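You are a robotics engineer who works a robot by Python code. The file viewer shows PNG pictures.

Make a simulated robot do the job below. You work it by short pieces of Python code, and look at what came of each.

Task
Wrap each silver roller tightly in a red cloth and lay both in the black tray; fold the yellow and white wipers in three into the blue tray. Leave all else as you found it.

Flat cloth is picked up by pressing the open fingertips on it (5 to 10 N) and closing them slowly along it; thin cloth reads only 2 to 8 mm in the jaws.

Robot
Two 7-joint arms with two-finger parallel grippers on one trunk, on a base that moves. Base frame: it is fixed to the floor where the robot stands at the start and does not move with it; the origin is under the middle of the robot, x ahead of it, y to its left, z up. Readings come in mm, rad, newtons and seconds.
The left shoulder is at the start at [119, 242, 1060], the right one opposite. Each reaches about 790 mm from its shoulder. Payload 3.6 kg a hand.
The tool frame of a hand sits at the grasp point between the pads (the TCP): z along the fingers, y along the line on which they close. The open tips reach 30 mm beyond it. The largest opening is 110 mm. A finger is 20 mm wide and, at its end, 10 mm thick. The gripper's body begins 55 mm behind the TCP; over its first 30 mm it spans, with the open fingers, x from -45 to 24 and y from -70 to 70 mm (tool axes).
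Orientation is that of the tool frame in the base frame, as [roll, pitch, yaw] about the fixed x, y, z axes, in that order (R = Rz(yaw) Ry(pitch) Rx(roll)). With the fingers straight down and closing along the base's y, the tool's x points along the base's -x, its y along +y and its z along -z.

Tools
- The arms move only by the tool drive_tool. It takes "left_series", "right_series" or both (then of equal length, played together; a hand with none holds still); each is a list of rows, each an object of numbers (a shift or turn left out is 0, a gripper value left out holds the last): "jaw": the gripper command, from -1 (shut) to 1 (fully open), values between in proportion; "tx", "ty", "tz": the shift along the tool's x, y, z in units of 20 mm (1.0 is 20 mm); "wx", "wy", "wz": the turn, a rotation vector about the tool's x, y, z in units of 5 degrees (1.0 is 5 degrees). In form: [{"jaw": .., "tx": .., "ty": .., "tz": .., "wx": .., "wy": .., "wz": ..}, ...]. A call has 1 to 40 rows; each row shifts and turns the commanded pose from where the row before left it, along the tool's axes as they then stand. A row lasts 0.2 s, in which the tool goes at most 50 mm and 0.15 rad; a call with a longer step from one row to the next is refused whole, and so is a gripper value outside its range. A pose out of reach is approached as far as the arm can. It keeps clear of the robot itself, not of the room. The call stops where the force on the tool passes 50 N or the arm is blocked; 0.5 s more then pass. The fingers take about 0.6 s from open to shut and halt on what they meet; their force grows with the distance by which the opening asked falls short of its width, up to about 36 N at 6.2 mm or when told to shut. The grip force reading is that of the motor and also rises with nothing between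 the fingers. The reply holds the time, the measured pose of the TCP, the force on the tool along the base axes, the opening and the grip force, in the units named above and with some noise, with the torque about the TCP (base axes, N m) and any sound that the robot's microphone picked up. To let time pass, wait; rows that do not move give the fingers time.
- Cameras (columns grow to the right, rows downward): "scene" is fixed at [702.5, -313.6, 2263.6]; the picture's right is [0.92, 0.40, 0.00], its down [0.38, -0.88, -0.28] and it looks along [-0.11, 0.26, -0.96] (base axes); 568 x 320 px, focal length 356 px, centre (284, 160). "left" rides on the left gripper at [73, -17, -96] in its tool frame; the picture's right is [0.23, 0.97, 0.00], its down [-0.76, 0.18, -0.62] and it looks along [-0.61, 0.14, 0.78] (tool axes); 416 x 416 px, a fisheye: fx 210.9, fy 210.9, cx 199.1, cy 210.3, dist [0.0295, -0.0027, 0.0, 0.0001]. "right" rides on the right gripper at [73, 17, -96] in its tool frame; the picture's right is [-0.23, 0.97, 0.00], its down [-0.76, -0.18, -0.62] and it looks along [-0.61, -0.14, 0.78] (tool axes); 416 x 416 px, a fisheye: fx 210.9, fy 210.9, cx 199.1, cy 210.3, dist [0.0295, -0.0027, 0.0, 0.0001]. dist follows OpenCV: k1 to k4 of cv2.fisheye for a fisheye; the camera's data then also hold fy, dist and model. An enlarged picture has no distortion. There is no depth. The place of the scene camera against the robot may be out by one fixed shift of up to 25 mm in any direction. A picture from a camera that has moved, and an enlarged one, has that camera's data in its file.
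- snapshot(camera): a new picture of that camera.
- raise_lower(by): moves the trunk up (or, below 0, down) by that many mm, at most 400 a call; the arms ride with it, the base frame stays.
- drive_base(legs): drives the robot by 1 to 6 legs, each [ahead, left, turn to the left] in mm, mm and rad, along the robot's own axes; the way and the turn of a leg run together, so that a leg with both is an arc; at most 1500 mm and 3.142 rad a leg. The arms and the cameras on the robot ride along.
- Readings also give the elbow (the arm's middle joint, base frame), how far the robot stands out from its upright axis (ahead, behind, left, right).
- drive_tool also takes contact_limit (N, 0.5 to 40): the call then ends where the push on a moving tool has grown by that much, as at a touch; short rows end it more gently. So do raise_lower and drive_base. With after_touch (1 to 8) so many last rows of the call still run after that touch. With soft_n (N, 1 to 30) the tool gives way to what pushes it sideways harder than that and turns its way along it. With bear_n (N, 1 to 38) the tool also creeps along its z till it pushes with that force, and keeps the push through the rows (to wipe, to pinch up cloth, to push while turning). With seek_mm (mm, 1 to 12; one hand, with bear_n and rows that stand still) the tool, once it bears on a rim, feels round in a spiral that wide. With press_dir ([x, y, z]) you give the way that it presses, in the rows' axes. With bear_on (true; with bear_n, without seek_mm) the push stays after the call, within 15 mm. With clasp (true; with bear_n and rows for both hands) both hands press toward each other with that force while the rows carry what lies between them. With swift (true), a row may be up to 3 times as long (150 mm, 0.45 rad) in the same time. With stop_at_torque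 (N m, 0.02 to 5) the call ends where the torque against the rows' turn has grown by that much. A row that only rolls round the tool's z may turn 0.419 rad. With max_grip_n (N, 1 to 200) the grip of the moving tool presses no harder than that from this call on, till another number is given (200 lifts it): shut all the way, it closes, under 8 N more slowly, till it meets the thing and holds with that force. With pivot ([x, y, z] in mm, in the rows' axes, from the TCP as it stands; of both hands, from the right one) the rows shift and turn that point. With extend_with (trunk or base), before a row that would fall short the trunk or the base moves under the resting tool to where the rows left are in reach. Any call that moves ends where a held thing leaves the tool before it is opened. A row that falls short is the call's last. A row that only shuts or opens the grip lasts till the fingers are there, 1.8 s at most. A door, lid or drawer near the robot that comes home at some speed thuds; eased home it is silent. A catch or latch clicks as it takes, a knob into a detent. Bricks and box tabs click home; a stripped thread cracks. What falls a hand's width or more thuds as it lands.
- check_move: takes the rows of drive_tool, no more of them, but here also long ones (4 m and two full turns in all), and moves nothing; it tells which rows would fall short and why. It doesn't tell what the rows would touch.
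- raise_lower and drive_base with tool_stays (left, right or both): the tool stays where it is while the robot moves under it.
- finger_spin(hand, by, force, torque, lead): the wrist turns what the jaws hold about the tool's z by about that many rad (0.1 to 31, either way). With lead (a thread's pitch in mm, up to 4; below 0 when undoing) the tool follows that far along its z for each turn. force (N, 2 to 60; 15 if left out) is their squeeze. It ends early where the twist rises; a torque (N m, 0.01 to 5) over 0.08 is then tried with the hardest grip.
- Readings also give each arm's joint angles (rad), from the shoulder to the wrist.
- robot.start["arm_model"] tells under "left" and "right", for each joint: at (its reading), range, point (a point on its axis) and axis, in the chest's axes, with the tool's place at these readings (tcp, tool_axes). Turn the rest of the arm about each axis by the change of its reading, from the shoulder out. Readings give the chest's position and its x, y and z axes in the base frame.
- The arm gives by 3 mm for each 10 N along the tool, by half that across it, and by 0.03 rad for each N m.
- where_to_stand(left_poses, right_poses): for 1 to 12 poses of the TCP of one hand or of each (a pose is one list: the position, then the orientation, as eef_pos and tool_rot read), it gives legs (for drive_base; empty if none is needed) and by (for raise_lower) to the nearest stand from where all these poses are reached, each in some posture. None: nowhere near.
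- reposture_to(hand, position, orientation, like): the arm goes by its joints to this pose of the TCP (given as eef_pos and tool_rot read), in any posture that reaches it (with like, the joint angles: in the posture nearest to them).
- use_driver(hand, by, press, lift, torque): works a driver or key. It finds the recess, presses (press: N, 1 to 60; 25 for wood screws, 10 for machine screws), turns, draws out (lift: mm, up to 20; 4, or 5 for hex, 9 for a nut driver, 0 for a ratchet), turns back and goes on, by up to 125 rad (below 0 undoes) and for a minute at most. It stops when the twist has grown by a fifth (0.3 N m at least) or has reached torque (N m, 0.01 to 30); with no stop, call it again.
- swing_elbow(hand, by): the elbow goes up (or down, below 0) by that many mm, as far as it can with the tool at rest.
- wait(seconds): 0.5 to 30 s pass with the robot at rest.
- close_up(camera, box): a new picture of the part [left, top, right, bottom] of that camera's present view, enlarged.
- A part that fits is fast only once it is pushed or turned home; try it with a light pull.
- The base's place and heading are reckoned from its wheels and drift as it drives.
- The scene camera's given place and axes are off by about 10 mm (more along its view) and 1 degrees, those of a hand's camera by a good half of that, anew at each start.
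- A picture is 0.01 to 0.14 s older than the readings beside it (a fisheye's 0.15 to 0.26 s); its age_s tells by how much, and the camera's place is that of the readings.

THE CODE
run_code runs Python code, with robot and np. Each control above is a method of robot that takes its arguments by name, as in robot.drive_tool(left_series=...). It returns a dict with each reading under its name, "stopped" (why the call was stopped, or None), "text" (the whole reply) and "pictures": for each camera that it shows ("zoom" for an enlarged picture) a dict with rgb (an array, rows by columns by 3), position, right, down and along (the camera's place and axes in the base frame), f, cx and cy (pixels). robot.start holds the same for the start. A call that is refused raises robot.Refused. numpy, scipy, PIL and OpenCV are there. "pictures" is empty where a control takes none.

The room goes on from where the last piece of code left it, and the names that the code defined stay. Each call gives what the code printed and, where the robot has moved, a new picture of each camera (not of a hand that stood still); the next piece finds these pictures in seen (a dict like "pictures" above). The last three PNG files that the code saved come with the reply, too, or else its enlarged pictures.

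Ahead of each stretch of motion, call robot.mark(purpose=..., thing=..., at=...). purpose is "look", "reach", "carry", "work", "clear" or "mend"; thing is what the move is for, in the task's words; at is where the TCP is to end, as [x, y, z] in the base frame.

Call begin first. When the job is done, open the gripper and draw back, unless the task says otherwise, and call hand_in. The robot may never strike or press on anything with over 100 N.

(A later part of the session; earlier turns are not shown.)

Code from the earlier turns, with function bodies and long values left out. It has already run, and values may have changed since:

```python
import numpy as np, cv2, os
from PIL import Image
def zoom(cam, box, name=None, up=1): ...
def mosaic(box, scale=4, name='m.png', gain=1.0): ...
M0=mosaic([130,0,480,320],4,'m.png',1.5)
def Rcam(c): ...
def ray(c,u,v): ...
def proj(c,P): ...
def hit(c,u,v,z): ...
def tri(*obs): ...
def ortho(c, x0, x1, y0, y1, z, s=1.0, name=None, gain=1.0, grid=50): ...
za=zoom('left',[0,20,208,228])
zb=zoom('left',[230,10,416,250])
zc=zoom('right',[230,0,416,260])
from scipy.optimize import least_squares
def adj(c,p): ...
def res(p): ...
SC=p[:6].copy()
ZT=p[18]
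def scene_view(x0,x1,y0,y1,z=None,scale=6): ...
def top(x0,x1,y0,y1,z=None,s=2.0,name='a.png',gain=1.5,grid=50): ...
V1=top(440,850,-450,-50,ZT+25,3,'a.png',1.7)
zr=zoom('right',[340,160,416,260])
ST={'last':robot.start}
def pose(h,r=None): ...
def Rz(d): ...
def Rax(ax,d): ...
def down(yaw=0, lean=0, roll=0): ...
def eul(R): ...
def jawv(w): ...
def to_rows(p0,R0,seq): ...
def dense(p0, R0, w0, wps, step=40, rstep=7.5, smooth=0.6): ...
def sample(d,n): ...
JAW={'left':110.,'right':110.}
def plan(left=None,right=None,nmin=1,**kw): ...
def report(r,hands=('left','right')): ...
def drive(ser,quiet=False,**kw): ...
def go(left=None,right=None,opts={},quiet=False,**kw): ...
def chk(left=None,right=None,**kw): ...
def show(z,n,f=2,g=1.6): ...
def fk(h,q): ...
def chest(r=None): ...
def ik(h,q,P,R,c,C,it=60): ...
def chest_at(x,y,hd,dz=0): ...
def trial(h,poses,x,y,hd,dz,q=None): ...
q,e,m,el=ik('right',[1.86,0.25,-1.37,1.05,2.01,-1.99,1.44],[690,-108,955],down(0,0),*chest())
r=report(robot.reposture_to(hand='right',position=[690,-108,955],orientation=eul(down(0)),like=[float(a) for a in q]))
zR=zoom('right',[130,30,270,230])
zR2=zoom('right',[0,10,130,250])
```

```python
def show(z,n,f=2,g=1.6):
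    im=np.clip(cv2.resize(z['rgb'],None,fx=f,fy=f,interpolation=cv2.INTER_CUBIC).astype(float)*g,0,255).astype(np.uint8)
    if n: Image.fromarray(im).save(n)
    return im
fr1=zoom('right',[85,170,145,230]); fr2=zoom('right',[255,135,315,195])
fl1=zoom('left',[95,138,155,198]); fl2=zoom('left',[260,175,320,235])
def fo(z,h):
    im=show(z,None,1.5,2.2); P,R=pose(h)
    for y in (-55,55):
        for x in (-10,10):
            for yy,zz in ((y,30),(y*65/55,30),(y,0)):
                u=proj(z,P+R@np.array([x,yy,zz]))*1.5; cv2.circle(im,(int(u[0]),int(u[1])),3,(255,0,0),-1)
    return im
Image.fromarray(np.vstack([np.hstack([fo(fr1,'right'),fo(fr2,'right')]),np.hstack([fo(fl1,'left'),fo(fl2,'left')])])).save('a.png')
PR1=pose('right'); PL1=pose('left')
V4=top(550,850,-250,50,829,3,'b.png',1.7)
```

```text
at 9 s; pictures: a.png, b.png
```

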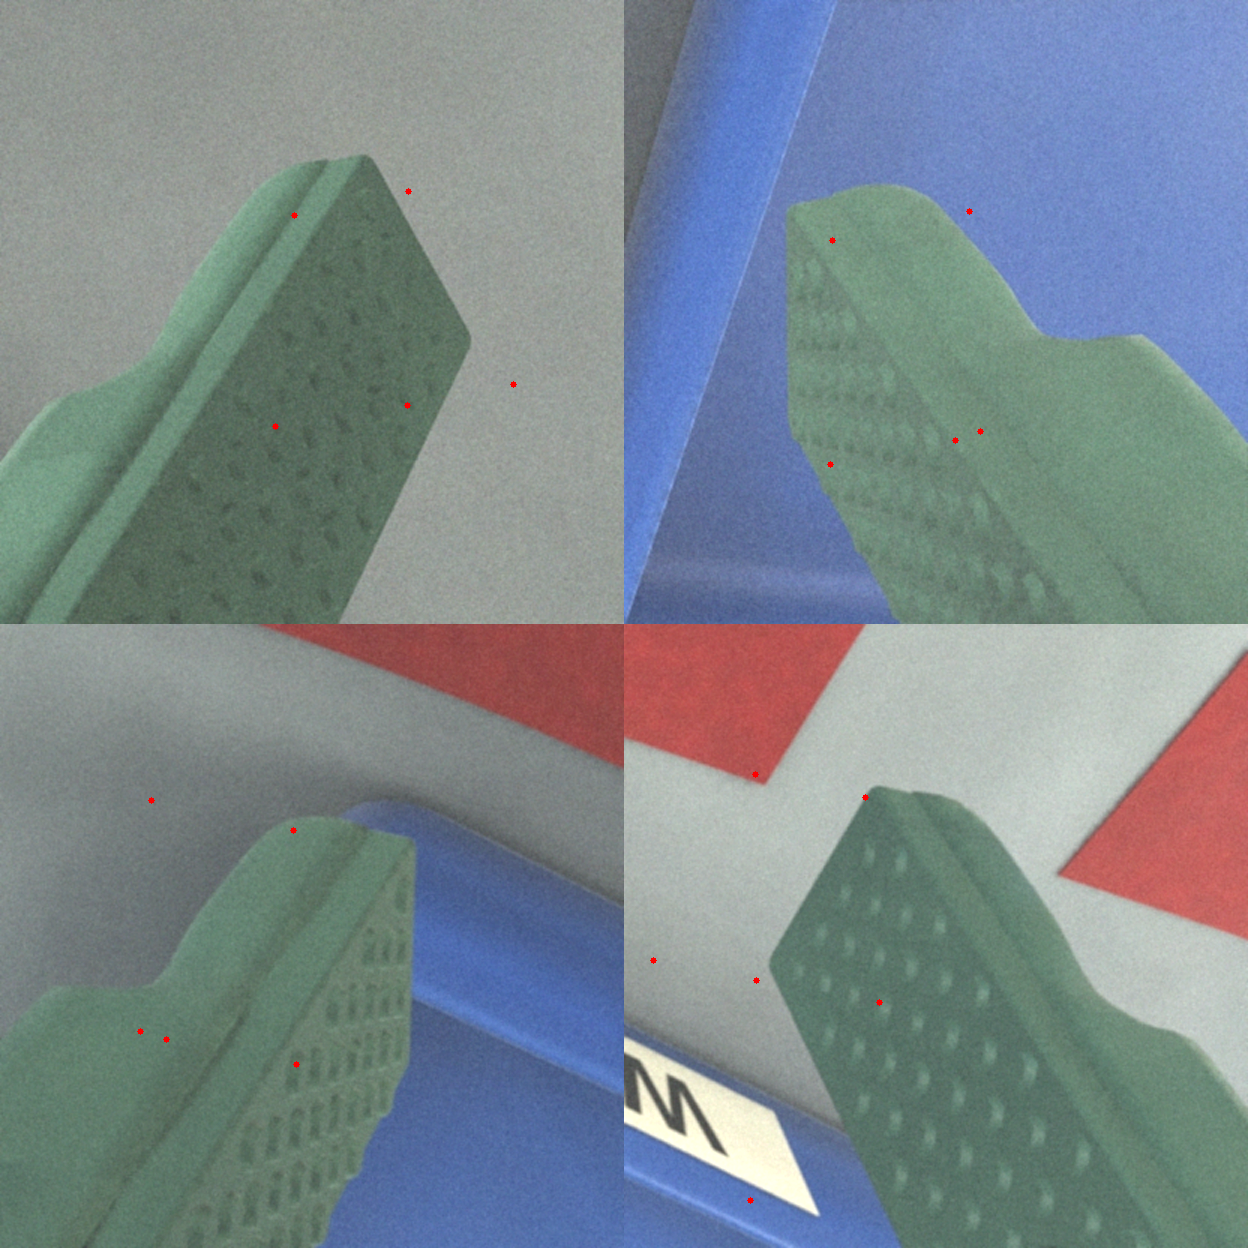

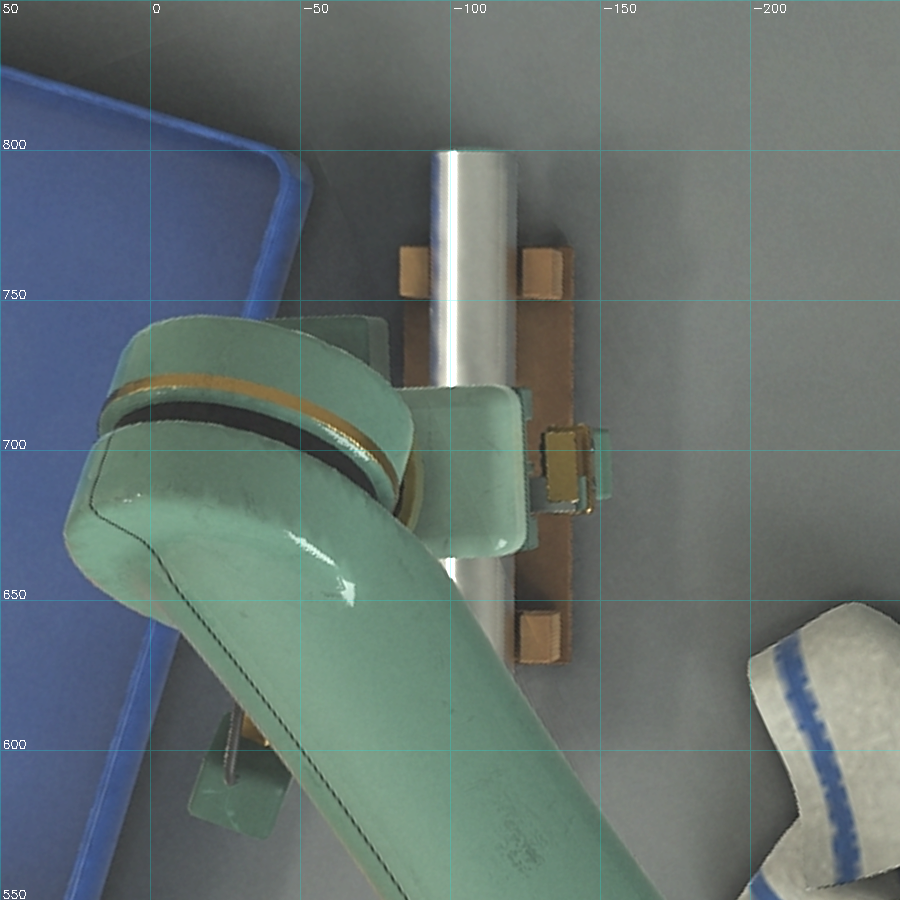

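```python
def hadj(c,m,R,dp=np.zeros(3)):
    # m: mount error in tool axes; R: tool axes at the picture
    return adj(c,np.r_[R@m[:3]+dp,R@m[3:6]])
POS={'l0':('left',pose('left',robot.start)),'r0':('right',pose('right',robot.start)),'r1':('right',PR1)}
def raw(c):  # undo SC on a corrected scene picture
    c=dict(c); S=robot.start['pictures']['scene']
    for k in ('position','right','down','along'): c[k]=S[k]
    return c
def sv(V,P): return ('s',raw(V),*proj(V,P))
def hv(k,z,P): return (k,z,*proj(z,P))
FING=[('r1',fr1,369/1.5,153/1.5,[10,-55,30]),('r1',fr1,472/1.5,341/1.5,[-10,-55,30]),('r1',fr2,163/1.5,205/1.5,[10,55,30]),('r1',fr2,165/1.5,428/1.5,[-10,55,30]),
('l0',fl1,415/1.5,215/1.5,[10,-55,30]),('l0',fl1,409/1.5,438/1.5,[-10,-55,30]),('l0',fl2,251/1.5,160/1.5,[10,55,30]),('l0',fl2,144/1.5,341/1.5,[-10,55,30])]
PLANE=[[('s',M0,545,735),('l0',za,586.5/2,625/2),('r0',zc,655/2,569/2)],
[('s',M0,676,531),('l0',zb,229/2,692/2)],[('s',M0,485,422),('l0',zb,538/2,268/2)],[('s',M0,514,380),('l0',zb,621/2,329/2)],
[('s',M0,703,487),('l0',zb,286/2,710/2)],[('s',M0,820,305),('l0',zb,486/2,780/2)],[('s',M0,65,964),('r0',zc,199/2,110/2)]]
FREE=[[sv(V4,[638,-130,829]),('r0',zr,317/2,463/2),hv('r1',zR,[631.5,-139,829])],
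[sv(V4,[759.5,-131,829]),hv('r1',zR,[753.5,-143.5,829])],
[sv(V4,[759.5,-89.5,829]),hv('r1',zR,[756,-103,829])],
[sv(V1,[597,-106,821]),('r0',zr,418/2,378/2),('l0',za,452/2,762/2),hv('r1',zR,[592,-116,829])],
[sv(V1,[553.5,-218.5,821]),hv('r1',zR2,[545,-222,829])],
[sv(V1,[602,-365.5,821]),hv('r1',zR2,[591,-370,829])],
[sv(V1,[647.5,-391.5,821]),hv('r1',zR2,[634,-392,829])][:1],
]
FREE=[f for f in FREE if len(f)>1]
ZTOUCH=[]
def bundle():
    keys=list(POS); n0=19+3*len(keys)
    def cam(p,k,c,dp=True):
        if k=='s': return adj(c,p[:6])
        h,(P,R)=POS[k]; i=19+3*keys.index(k)
        return hadj(c,p[6:12] if h=='left' else p[12:18],R,p[i:i+3]*dp)
    def res(p):
        out=[]; j=n0
        for o in PLANE:
            P=np.r_[p[j:j+2],p[18]]; j+=2
            for k,c,u,v in o: out+=list((proj(cam(p,k,c),P)-[u,v])/max(0.8,c['f']*0.0015*(k!='s')))
        for o in FREE:
            P=p[j:j+3]; j+=3
            for k,c,u,v in o: out+=list((proj(cam(p,k,c),P)-[u,v])/max(1.5,c['f']*0.003*(k!='s')))
        for k,c,u,v,T in FING:
            P,R=POS[k][1]; out+=list((proj(cam(p,k,c,False),P+R@np.array(T,float))-[u,v])/3)
        for z in ZTOUCH: out.append((p[18]-z)/1.5)
        out+=list(p[0:3]/[14,14,18])+list(p[3:6]/0.8)+list(p[6:9]/5)+list(p[9:12]/.6)+list(p[12:15]/5)+list(p[15:18]/.6)+list(p[19:n0]/2.2)
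        return np.array(out)
    p0=np.r_[SC,np.zeros(12),ZT,np.zeros(3*len(keys)),np.concatenate([hit(adj(o[0][1],SC) if o[0][0]=='s' else o[0][1],o[0][2],o[0][3],ZT)[:2] for o in PLANE]),np.concatenate([tri(*[(adj(c,SC) if k=='s' else c,u,v) for k,c,u,v in o])[0] for o in FREE])]
    s=least_squares(res,p0,loss='soft_l1'); p=s.x
    print('scene',p[:6],'\nleft',p[6:12],'\nright',p[12:18],'\nzt',p[18],'\ndp',p[19:n0].reshape(-1,3))
    print(p[n0:n0+2*len(PLANE)].reshape(-1,2)); print(p[n0+2*len(PLANE):].reshape(-1,3)); print(s.fun.round(1))
    return p
p=bundle()
```

```text
scene [-11.58   0.65 -12.67   0.86   0.16   0.72] 
left [-1.86 -9.09  1.65  0.1  -0.3   0.11] 
right [-4.04  5.51 -2.09  0.99  0.37  0.17] 
zt 798.2946177340395 
dp [[-0.3  -0.59  0.45]
 [-0.61 -0.11 -0.18]
 [ 1.28  0.7  -0.11]]
[[ 483.95  -20.37]
 [ 518.11  245.91]
 [ 271.39  279.36]
 [ 277.1   339.41]
 [ 524.45  306.25]
 [ 558.24  571.61]
 [ 147.1  -429.39]]
[[ 634.11 -135.91  833.96]
 [ 752.18 -139.03  839.61]
 [ 752.12  -99.35  843.28]
 [ 595.55 -113.7   831.1 ]
 [ 549.33 -223.08  830.9 ]
 [ 597.15 -367.07  838.89]]
[ 0.  -0.4 -0.   0.1 -0.7 -0.4 -0.   0.2  0.3  0.1  1.4 -0.1 -0.2 -0.6
 -0.4 -0.1  0.   0.2 -0.1  0.   0.1  0.3 -0.2 -0.2 -0.2  0.4  0.2  0.8
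  0.5 -0.3  1.  -0.4 -0.8  1.3 -0.2 -1.4 -0.2  0.1  0.3  0.1 -0.4  0.4
  0.7  0.1  1.7  0.8  0.4 -0.3  0.1 -0.5 -0.3 -0.3 -1.  -0.9 -0.1  2.6
 -0.8 -0.3  0.2  2.3 -0.4 -1.1  0.7  0.7 -0.1 -0.4  0.   0.9  0.2 -0.7
  0.   1.9  0.2 -0.9 -0.7  0.5 -0.8  0.  -0.7  1.1  0.2  0.9 -0.4 -1.8
  0.3  0.2 -0.5  0.2 -0.8  1.1 -0.4  1.7  0.6  0.3 -0.1 -0.3  0.2 -0.3
 -0.1 -0.1  0.6  0.3 -0. ]
at 9 s; pictures: none, as the robot has not moved
```

```python
SC=p[:6].copy(); MT={'left':p[6:12].copy(),'right':p[12:18].copy()}; ZT=p[18]
def hcam(h,c): return hadj(c,MT[h],pose(h)[1])
def hz(h,box,name=None,f=2,g=1.8):
    z=hcam(h,zoom(h,box))
    if name: show(z,name,f,g)
    return z
def hfull(h): return hcam(h,robot.snapshot(camera=h)['pictures'][h])
def hbox(h,pts,pad=5):
    c=hfull(h); uv=proj(c,np.array(pts,float)); l,t=np.clip(uv.min(0)-pad,0,400); r_,b=np.clip(uv.max(0)+pad,16,416)
    return [l,t,r_,b]
a=ortho(hcam('right',zR),570,830,-190,-30,833,4,None,2.0,25)
b=ortho(adj(raw(V1),SC),570,830,-190,-30,833,4,None,1.7,25)
Image.fromarray(np.hstack([a,b])).save('a.png')
```

```text
at 9 s; pictures: a.png
```

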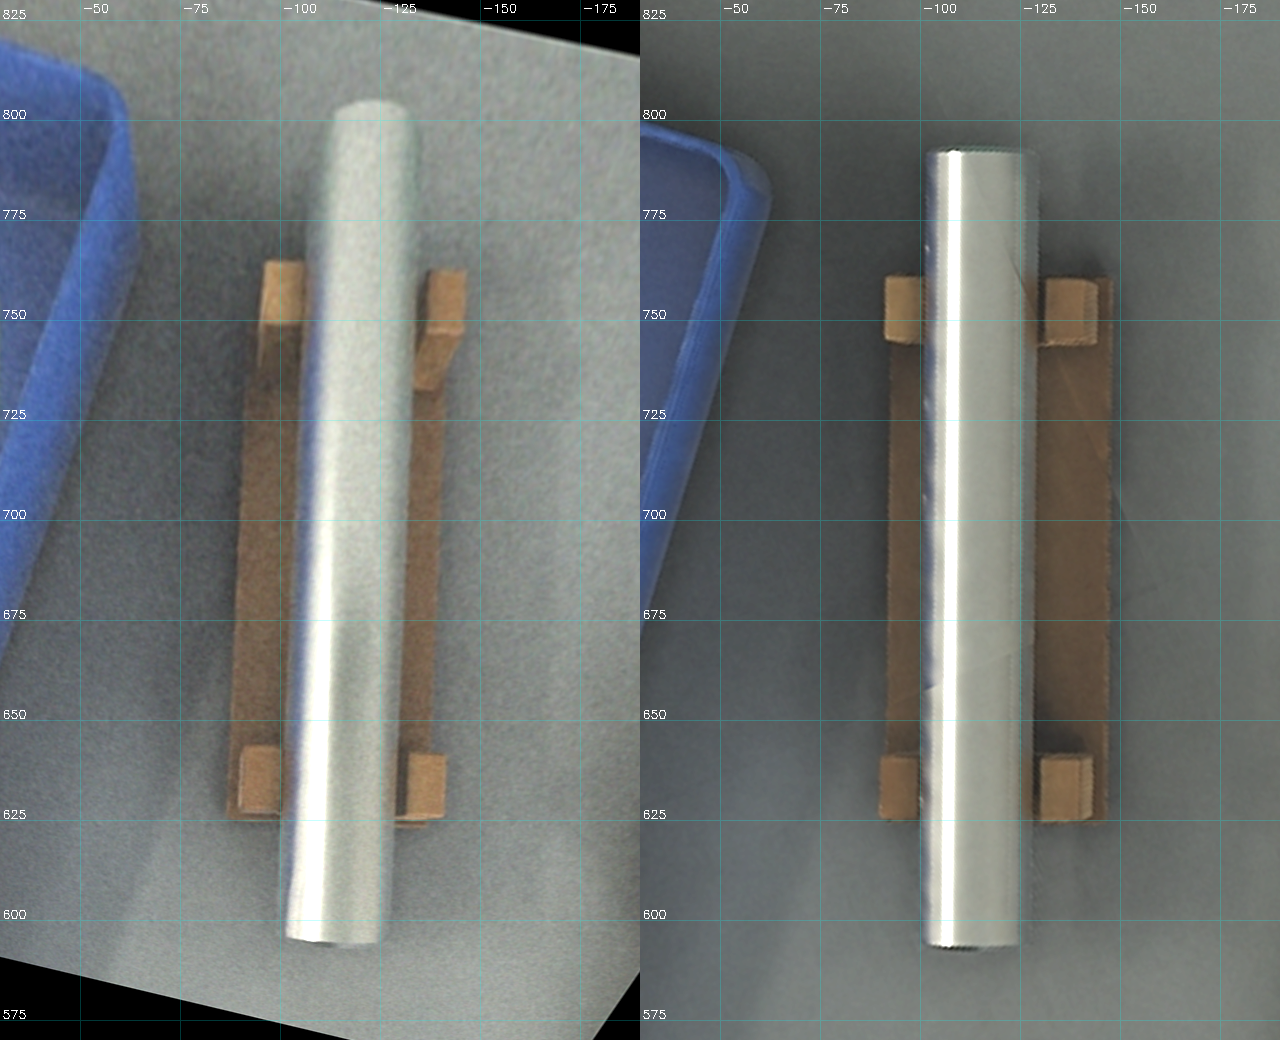

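```python
r=go(right=[([695,-116.7,900],down(-2),58,25),([695,-116.7,854],down(-2),58,16)])
hz('right',[100,20,300,260],'a.png')
```

```text
t 10.8 stopped: None
  right [ 695.  -116.4  853.7] rot [-179.9   -0.2  178. ] F [0.0, 0.1, 0.0] w 58.0 g 0.0
   right joints allow a turn about the tool's z of [1.745, -4.189]
at 11 s; pictures: scene, right, a.png
```

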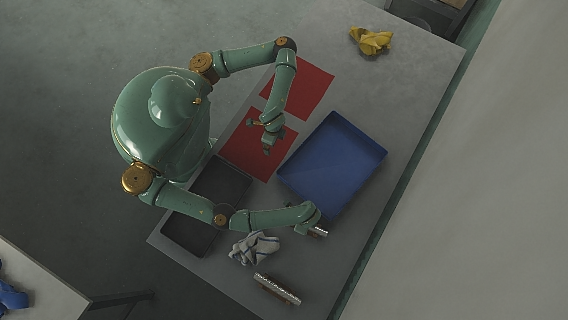

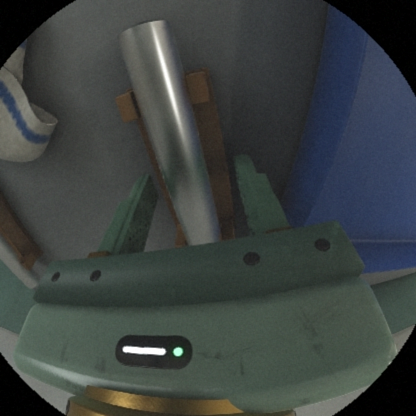

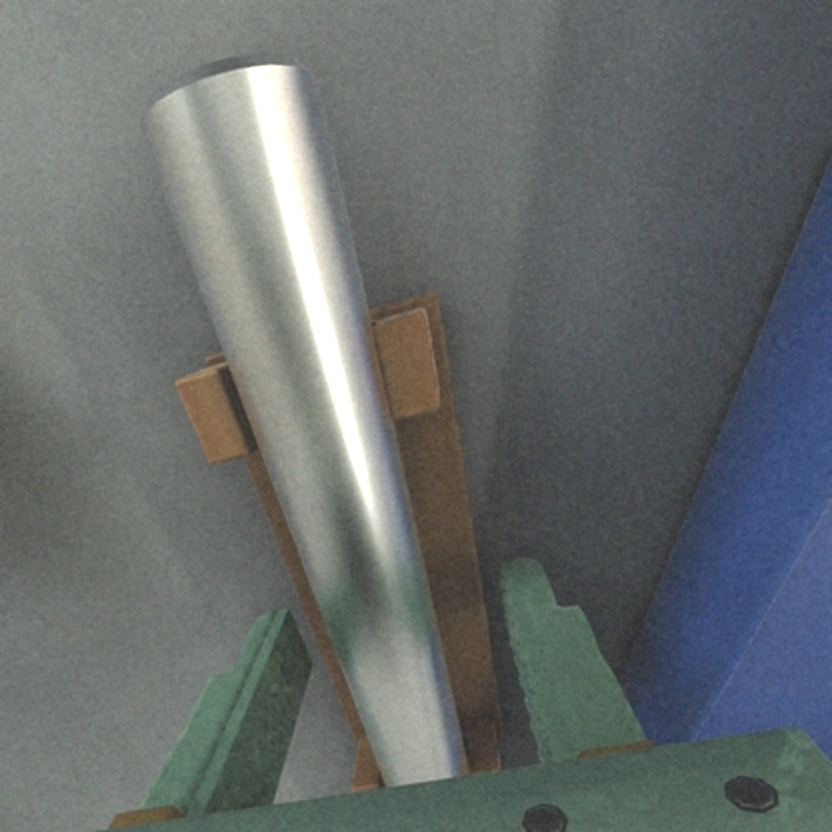

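```python
zR3r=zoom('right',[100,10,240,250]); POS['r2']=('right',pose('right')); zR3=hcam('right',zR3r)
a=ortho(zR3,570,760,-170,-60,833,5,'a.png',2.0,10)
for x in (600,690):
    # roller silhouette edges give its height through its known width
    pass
```

```text
at 11 s; pictures: a.png
```

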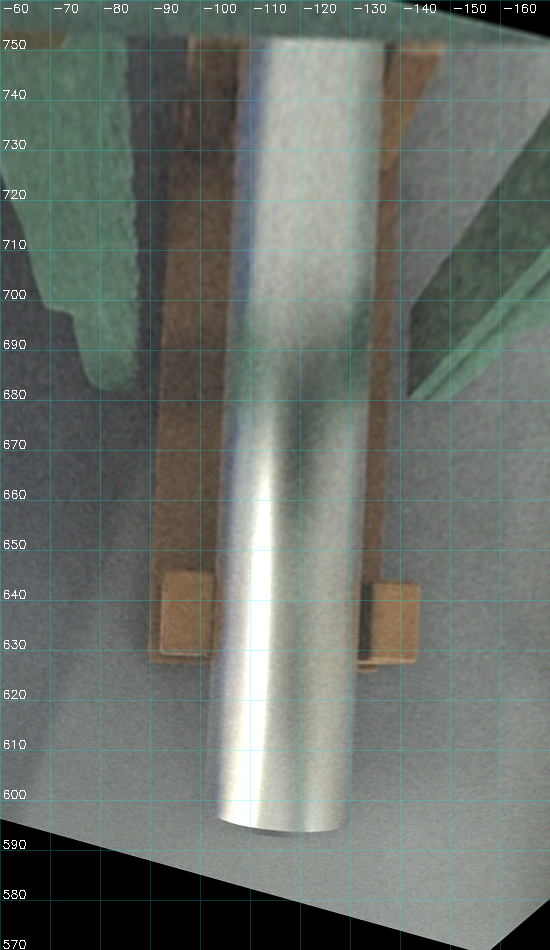

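```python
r=go(right=[([696,-119.7,854],down(-2.3),40)],nmin=2,quiet=True)
r=drive({'right_series':[dict(jaw=-1)]})
if 22<r['right_gripper_width']<32:
    robot.mark(purpose='carry',thing='silver roller',at=[330,135,838])
    r=go(right=[([696,-119.7,885],None,None,12),([680,-110,950],None,None,30)])
    print(r['right_ft_torque'])
```

```text
t 12.3 stopped: None
  right [ 696.  -119.9  854.8] rot [179.5   0.  177.5] F [-1.0, -0.5, 0.0] w 27.3 g 36.6
   left_mean force [0.03, -0.23, 0.06]
   right_mean force [-0.03, 0.19, 0.05]
   right joints allow a turn about the tool's z of [1.745, -4.189]
t 13.9 stopped: None
  right [ 680.7 -109.9  950.1] rot [179.6   0.1 177.6] F [0.1, 0.0, -3.5] w 27.3 g 36.2
   right joints allow a turn about the tool's z of [1.745, -4.712]
[0.0, 0.02, -0.01]
at 14 s; pictures: scene, right
```

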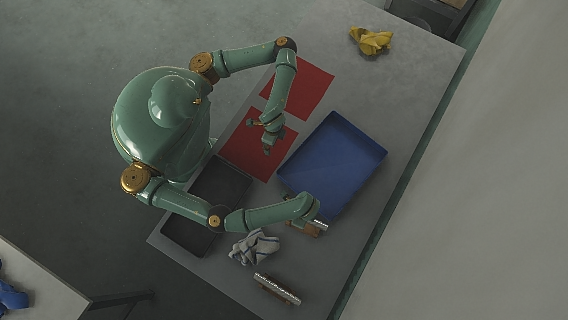

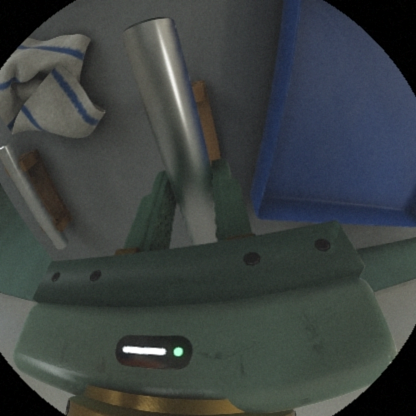

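```python
r=report(robot.drive_base(legs=[[-122,188,-0.122]]))
print(r['robot x, y, heading'],r['chest position'])
```

```text
t 15.9 stopped: None
  left [359.9 257.  962.6] rot [-180.    -0.3  173.1] F [0.2, -0.2, 0.1] w 110.0 g 0.1
  right [551.1  -1.1 949. ] rot [179.6   0.1 170.6] F [0.3, -0.2, -3.3] w 27.3 g 36.2
[-113.8, 190.7, -0.121] [-10.3, 179.0, 1065.2]
at 16 s; pictures: scene, right, left
```

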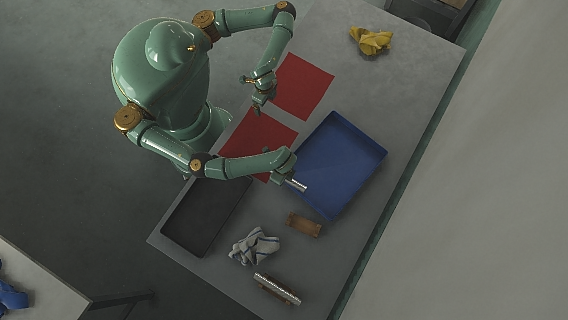

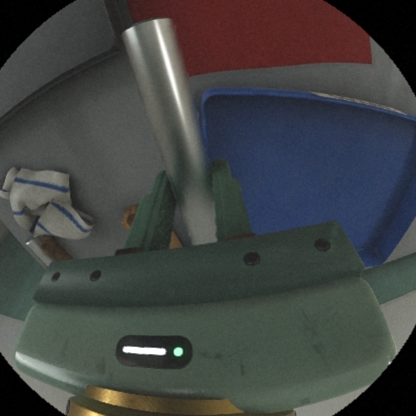

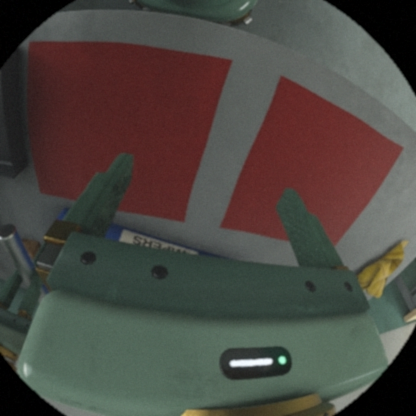

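```python
def redmask(im):
    f=im.astype(float); return ((f[...,0]>1.35*f[...,1]+4)&(f[...,0]>1.3*f[...,2]+4)&(f[...,0]>35)&(np.abs(f[...,1]-f[...,2])<0.25*f[...,0])).astype(np.uint8)
def corner_near(c,xy,dirn,z=None,w=22,s=4,mask=redmask):
    z=ZT if z is None else z
    im=ortho(c,xy[0]-w,xy[0]+w,xy[1]-w,xy[1]+w,z,s,None,1,0); m=cv2.morphologyEx(mask(cv2.GaussianBlur(im,(0,0),1)),cv2.MORPH_OPEN,np.ones((3,3)))
    i,j=np.nonzero(m)
    if len(i)<20: return None
    X=xy[0]+w-(i+.5)/s; Y=xy[1]+w-(j+.5)/s; k=np.argsort(X*dirn[0]+Y*dirn[1])[-3:]
    return np.array([X[k].mean(),Y[k].mean()])
V5=top(200,600,-60,660,ZT,2,'a.png',1.6)
cs={'1NR':((236,12),(-1,-1)),'1NL':((271,279),(-1,1)),'1FR':((484,-20),(1,-1)),'1FL':((518,246),(1,1)),'2NR':((277,339),(-1,-1)),'2NL':((311,605),(-1,1)),'2FR':((524,306),(1,-1)),'2FL':((558,572),(1,1))}
CW={}
for k,(xy,d) in cs.items():
    out=[k,corner_near(V5,xy,d)]; CW[k]=out[1]
    for h in ('left','right'):
        b=hbox(h,[[xy[0],xy[1],ZT]],30)
        if b[2]-b[0]>35 and b[3]-b[1]>35: out.append(corner_near(hz(h,b),xy,d))
        else: out.append(None)
    print(*out)
ortho(hfull('left'),200,600,-60,660,ZT,2,'b.png',1.6)
```

```text
1NR [236.29  13.12] [237.12  12.12] None
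1NL [270.88 278.62] [272.54 276.46] None
1FR [483.96 -20.46] [482.54 -22.54] None
1FL [518.12 245.29] [518.88 241.04] [531.54 246.88]
2NR None [278.54 336.54] None
2NL [311.21 604.62] [314.71 600.62] None
2FR [524.29 306.04] [524.46 301.04] [539.54 309.12]
2FL [558.54 571.62] [559.04 564.88] None
at 16 s; pictures: a.png, b.png
```

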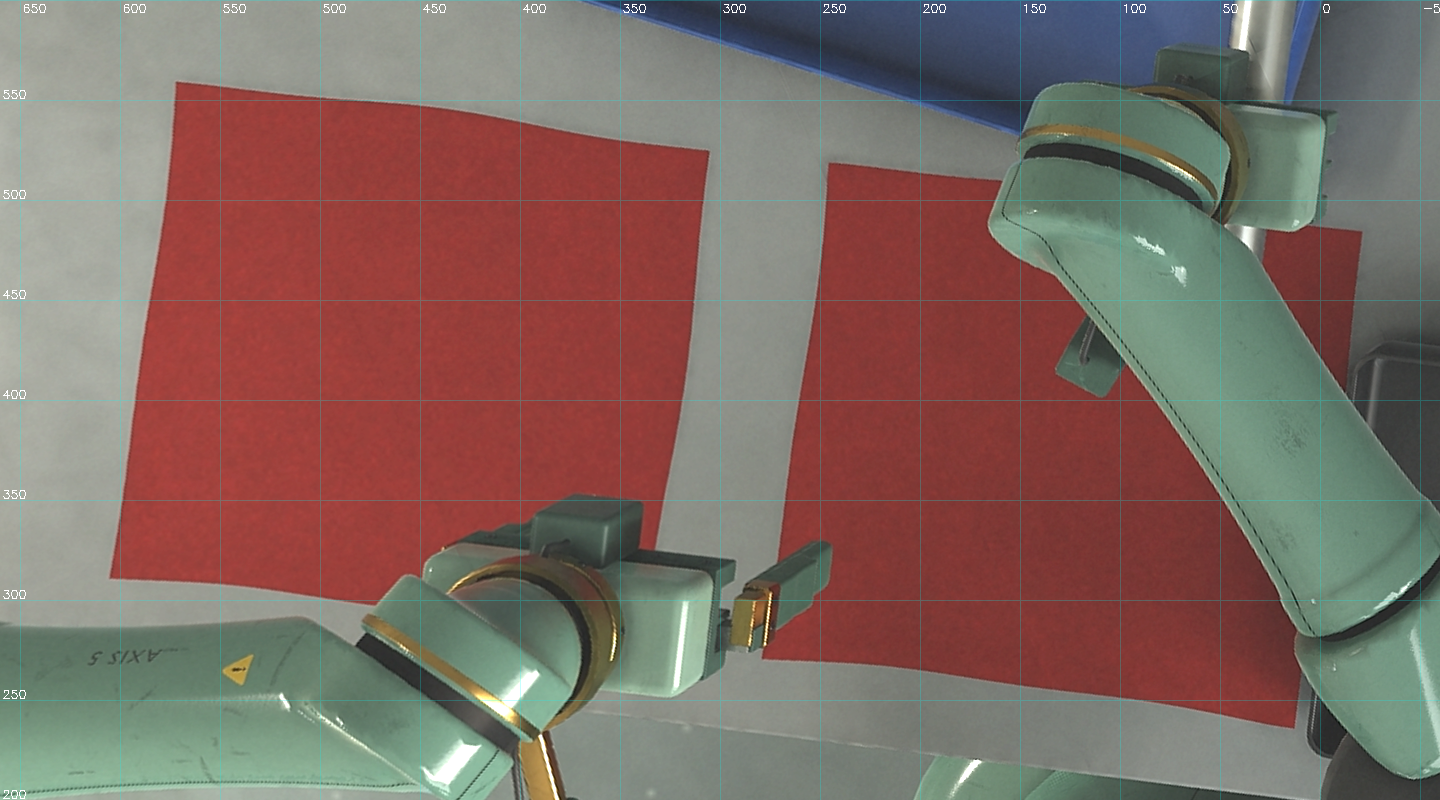

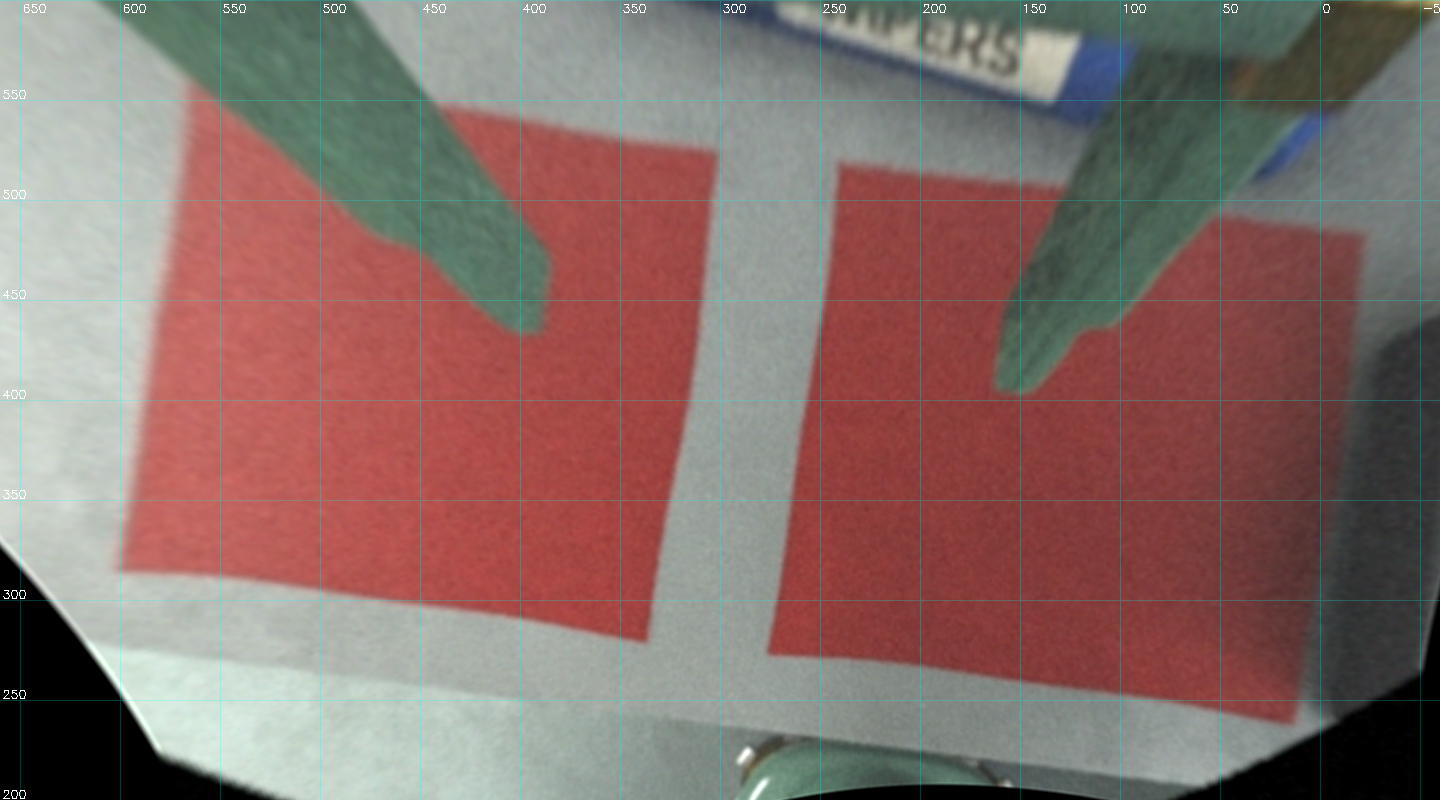

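```python
P,R=pose('right'); zc_=P[2]-21
def overlay(im,x1,y1,s,pts,col=(255,0,255)):
    for a,b in zip(pts[:-1],pts[1:]): cv2.line(im,(int((y1-a[1])*s),int((x1-a[0])*s)),(int((y1-b[1])*s),int((x1-b[0])*s)),col,1)
box=[P+R@np.array(v,float) for v in ([100,14,21],[-100,14,21],[-100,-14,21],[100,-14,21],[100,14,21])]
c=scene_view(430,680,-70,70,zc_); a=ortho(c,430,680,-70,70,zc_,4,None,1.6,25); overlay(a,680,70,4,box)
b=ortho(hz('right',[100,10,240,250]),430,680,-70,70,zc_,4,None,2,25); overlay(b,680,70,4,box)
d=ortho(hz('left',[0,200,70,330]),430,680,-70,70,zc_,4,None,2,25); overlay(d,680,70,4,box)
Image.fromarray(np.hstack([a,b,d])).save('a.png')
```

```text
at 16 s; pictures: a.png
```

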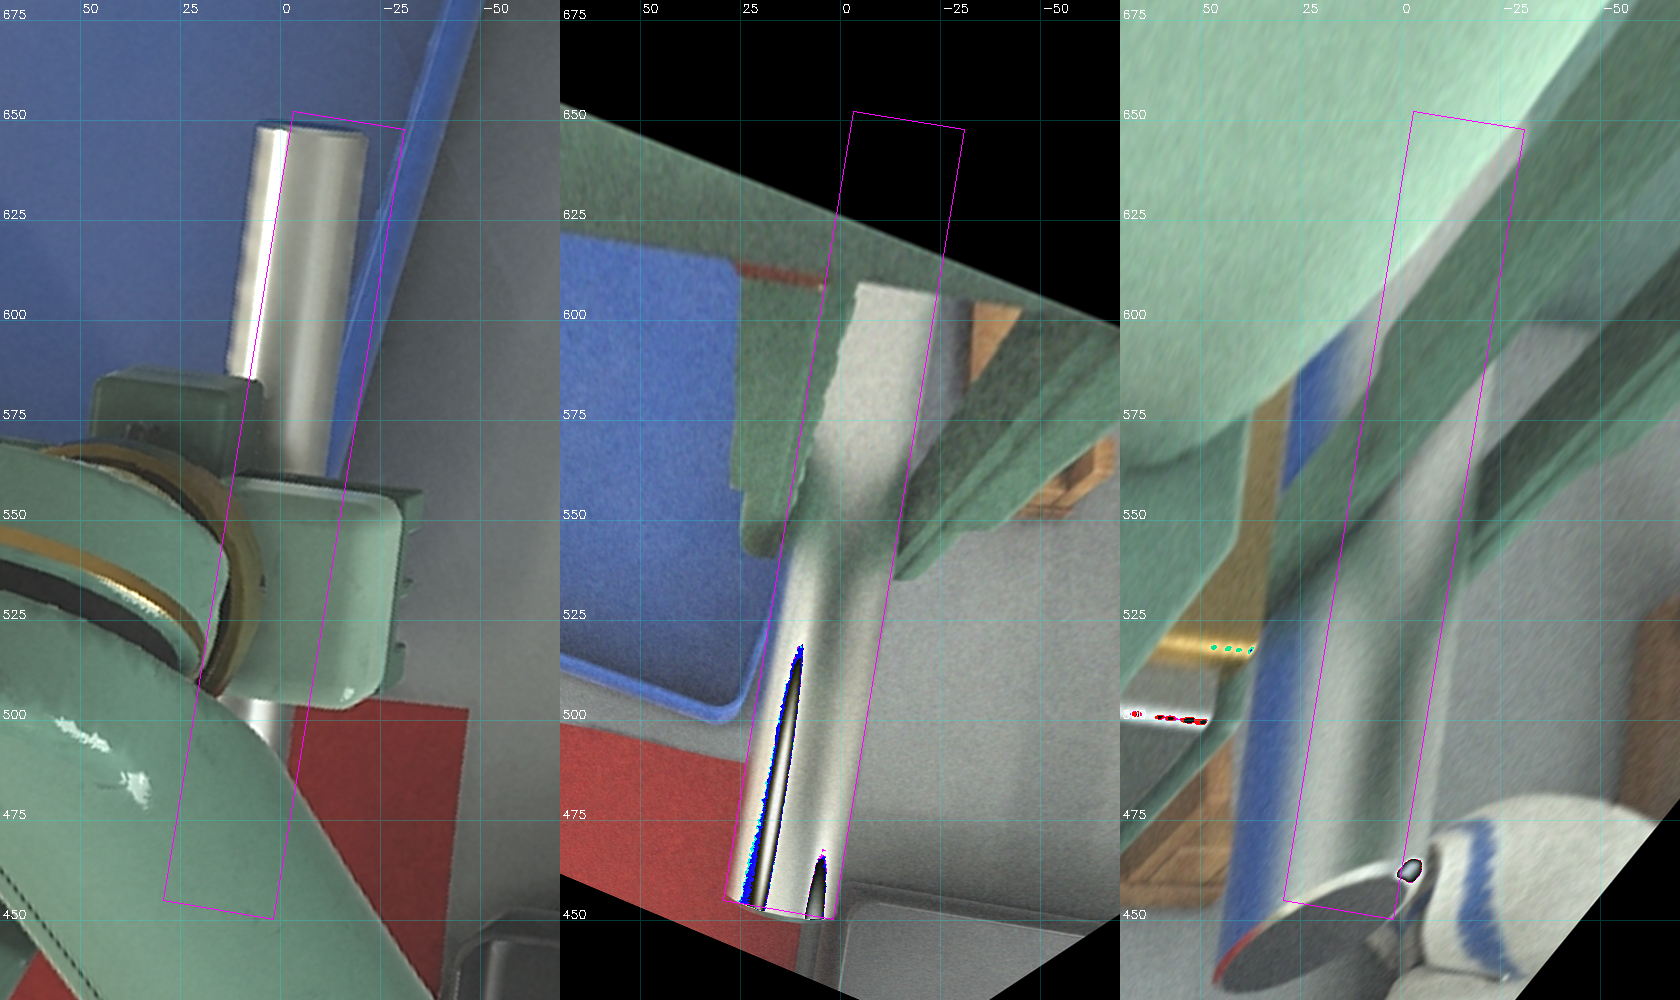

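```python
YO={'left':0.,'right':2.0}
class Fr:
    def __init__(s,o,yaw): s.o=np.array(o,float); s.yaw=yaw; s.a=Rz(yaw)[:2,0]; s.l=Rz(yaw)[:2,1]
    def __call__(s,u,v,z): return np.r_[s.o+u*s.a+v*s.l,z]
    def inv(s,P): d=np.array(P[:2])-s.o; return np.array([d@s.a,d@s.l]+list(P[2:3]))
C1=Fr([254.5,144.5],-7.6)
RL=down(C1.yaw-90-YO['left']); RR=down(C1.yaw+90-YO['right'])
L=[(C1(70,190,950),down(-55),80),(C1(30,175,900),RL,42)]
Rr=[(C1(170,-45,940),down(40),None),(C1(100,-3,880),RR,None)]
c=chk(left=L,right=Rr)
if 'every row' in c['text']:
    robot.mark(purpose='carry',thing='silver roller',at=list(C1(100,0,835)))
    r=go(left=L,right=Rr)
```

```text
13 rows: every row is in reach
t 19.0 stopped: None
  left [306.8 315.1 900.7] rot [179.7   0.   82.2] F [0.2, -0.3, 0.2] w 42.0 g 0.0
  right [351.8 128.6 880.4] rot [-179.8   -0.1  -99.5] F [-0.1, 0.3, -3.3] w 27.3 g 35.9
   left joints allow a turn about the tool's z of [4.189, -3.142]
   right joints allow a turn about the tool's z of [3.316, -4.189]
at 19 s; pictures: scene, right, left
```

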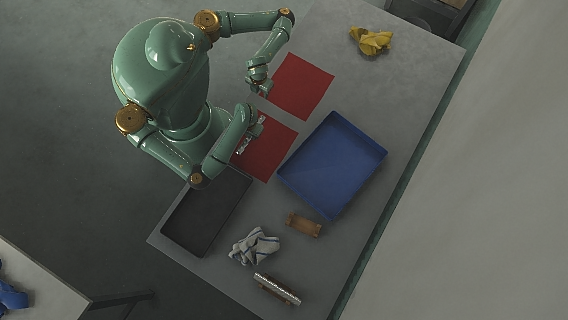

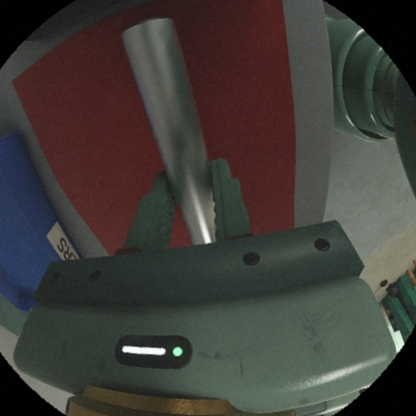

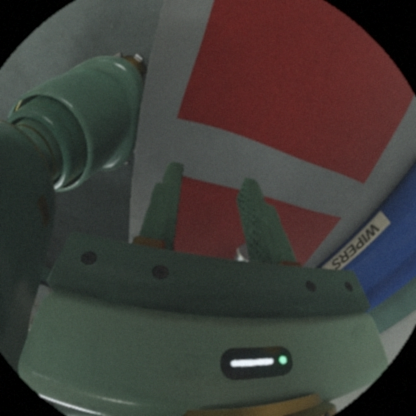

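```python
def oview(c,F,u0,u1,v0,v1,z,s=3,gain=1.8,grid=25):
    # ortho in a frame F: up=+u, left=+v
    c=dict(c); Rm=Rz(-F.yaw); c['position']=Rm@(np.array(c['position'])-np.r_[F.o,0])
    for k in ('right','down','along'): c[k]=Rm@np.array(c[k])
    return ortho(c,u0,u1,v0,v1,z,s,None,gain,grid)
def sview(F,u0,u1,v0,v1,z,**kw):
    pts=np.array([F(u,v,z) for u in (u0,u1) for v in (v0,v1)])
    c=scene_view(pts[:,0].min(),pts[:,0].max(),pts[:,1].min(),pts[:,1].max(),z); ST['sv']=c
    return oview(c,F,u0,u1,v0,v1,z,**kw)
def save(n,*ims,v=False): Image.fromarray((np.vstack if v else np.hstack)(ims)).save(n)
a=oview(hz('right',[0,0,416,300]),C1,-30,280,-170,170,ZT,2.5)
b=oview(hfull('left'),C1,-30,280,-170,170,ZT,2.5)
save('a.png',a,b)
save('b.png',sview(C1,-30,280,-170,170,859,s=3))
```

```text
at 19 s; pictures: a.png, b.png
```

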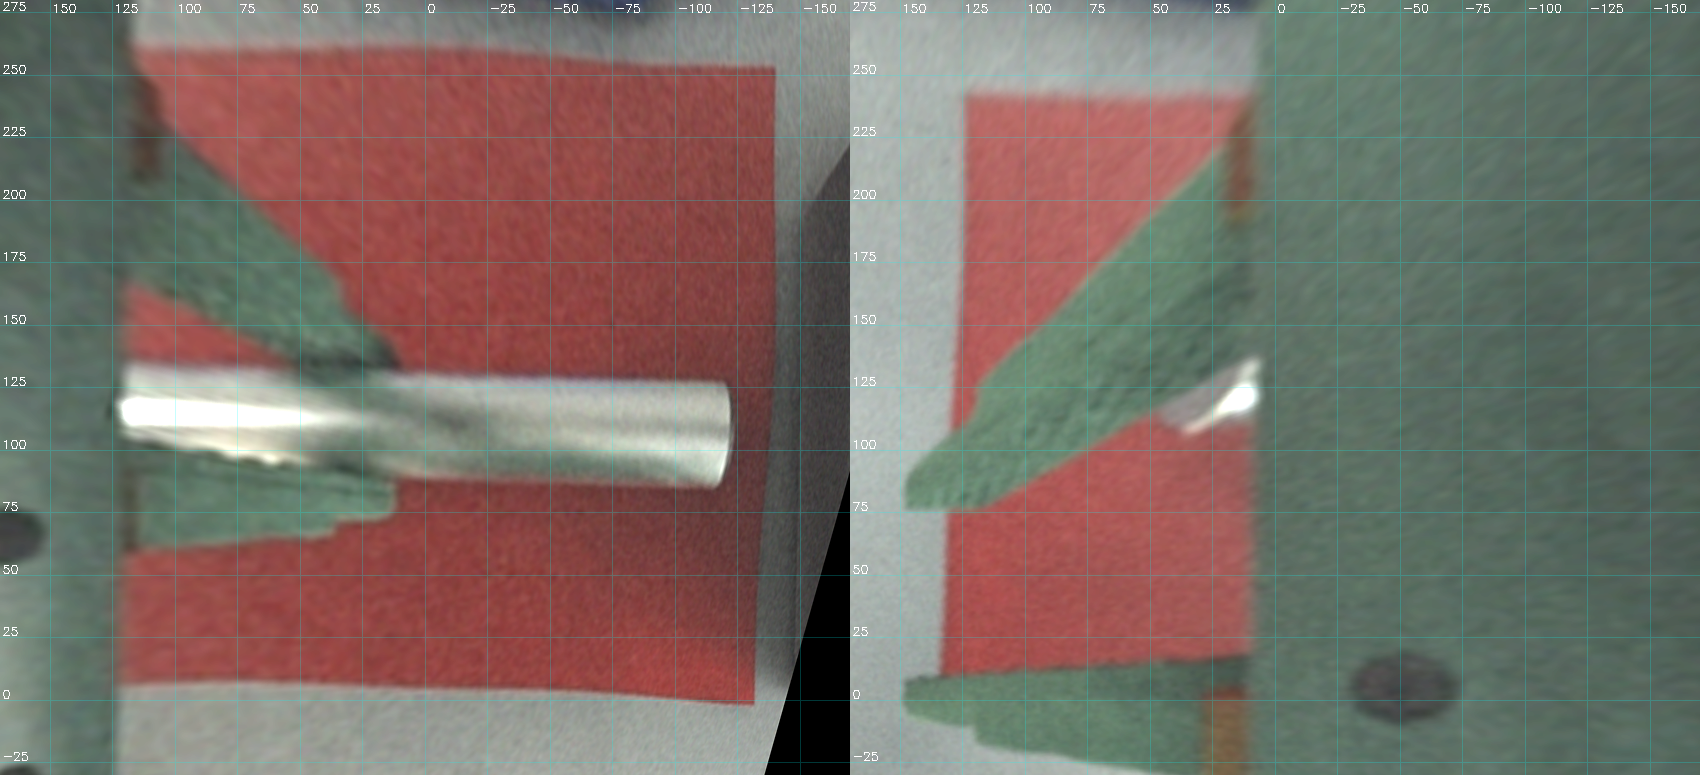

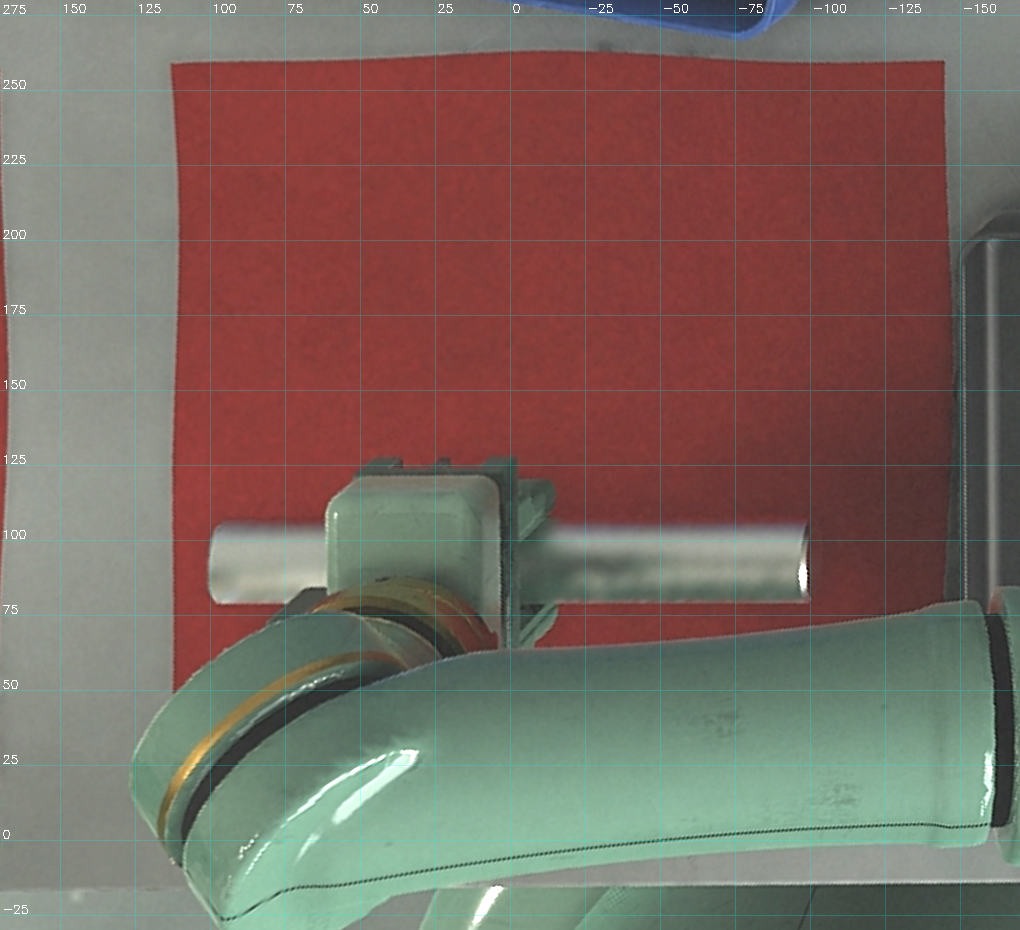

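```python
r=go(right=[(C1(105,-3,846),RR,None,18)],quiet=True)
r=go(right=[(C1(105,-3,826),RR,None,2.5)],opts=dict(contact_limit=3.0))
print(r['text'])
```

```text
t 21.7 stopped: stopped in row 7 (right hand): the force on the tool changed by as much as was asked; the commanded pose now lies on the row's line, as far along as the tool got
  right [358.8 127.7 835.7] rot [179.9   0.3 -99.6] F [0.1, 0.0, -2.4] w 27.3 g 36.3
   right joints allow a turn about the tool's z of [3.316, -4.014]
   stopped in row 7 (right hand) the force on the tool changed by as much as was asked; the commanded pose now lies on the row's line, as far along as the tool got
time_s: 21.7
left_eef_pos: [306.4, 314.8, 901.1]
left_tool_rot: [3.136, 0.0, 1.438]
left_ft_force: [0.2, 0.0, 0.0]
left_ft_torque: [0.0, 0.03, 0.0]
left_gripper_width: 42.0
left_grip_force: 0.0
left_joint angles: [1.648, 0.813, -1.222, 2.339, 2.428, -2.279, 0.749]
left_elbow: [291.0, 596.0, 1022.1]
right_eef_pos: [358.8, 127.7, 835.7]
right_tool_rot: [3.14, 0.006, -1.738]
right_ft_force: [0.1, 0.0, -2.4]
right_ft_torque: [0.09, -0.02, -0.01]
right_gripper_width: 27.3
right_grip_force: 36.3
right_joint angles: [1.459, 0.208, -1.234, 1.765, 2.126, -2.384, 0.812]
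right_elbow: [262.1, -134.7, 949.8]
right joints allow a turn about the tool's z of: [3.316, -4.014]
trunk travel left (down, up): [-179.0, 585.0]
robot x, y, heading: [-113.8, 190.7, -0.121]
stands out: [530.0, 310.0, 520.0, 340.0]
chest position: [-11.2, 179.5, 1065.2]
chest axes: [[0.9535, -0.1172, -0.2777], [0.122, 0.9925, -0.0001], [0.2756, -0.0338, 0.9607]]
stopped in row 7 (right hand): the force on the tool changed by as much as was asked; the commanded pose now lies on the row's line, as far along as the tool got
at 22 s; pictures: scene, right
```

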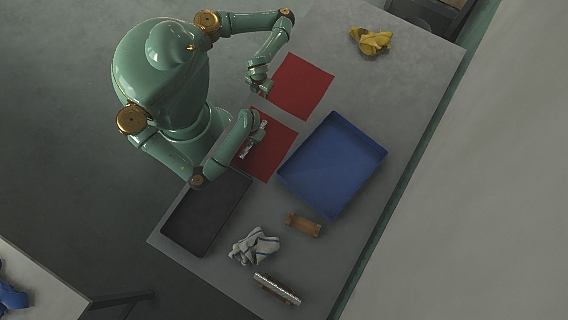

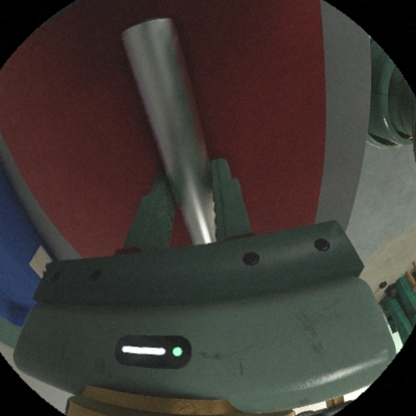

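```python
r=drive({'right_series':[dict(tz=.045),dict(tz=.04),dict(),dict()]})
robot.mark(purpose='clear',thing='silver roller',at=list(C1(105,-3,875)))
JAW['right']=28.
r=drive({'right_series':[dict(jaw=jawv(31)),dict(jaw=jawv(36)),dict(jaw=jawv(42)),dict()]})
robot.mark(purpose='reach',thing='red cloth',at=list(C1(33,-78,828)))
Rr=[(C1(105,-3,872),RR,None,20),(C1(60,-60,875),RR,None,30),(C1(35,-78,850),RR,None,20)]
L=[(C1(30,160,895),RL,None,8),(C1(30,90,870),RL,None,30),(C1(30,73,850),RL,None,20)]
c=chk(left=L,right=Rr)
if 'every row' in c['text']: r=go(left=L,right=Rr)
```

```text
t 22.7 stopped: None
  right [358.5 127.4 835.4] rot [179.9   0.3 -99.7] F [0.5, -0.2, 1.4] w 27.3 g 35.7
   left_mean force [0.25, -0.13, -0.02]
   right_mean force [0.47, -0.14, 1.29]
   right joints allow a turn about the tool's z of [3.316, -4.014]
t 24.3 stopped: None
  right [358.8 127.7 835.1] rot [179.6   0.2 -99.7] F [0.0, 0.1, -0.1] w 42.0 g 0.0
   left_mean force [0.23, -0.15, -0.01]
   right_mean force [0.01, 0.11, -0.42]
   right joints allow a turn about the tool's z of [3.316, -4.014]
7 rows: every row is in reach
t 26.9 stopped: None
  left [293.6 212.6 850.8] rot [-180.    -0.1   82.4] F [0.1, -0.2, 0.1] w 42.0 g 0.1
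  right [278.4  62.2 848.4] rot [-179.7    0.   -99.8] F [0.0, 0.1, -0.1] w 42.0 g 0.1
   left joints allow a turn about the tool's z of [4.189, -3.316]
   right joints allow a turn about the tool's z of [2.269, -4.363]
at 27 s; pictures: scene, right, left
```

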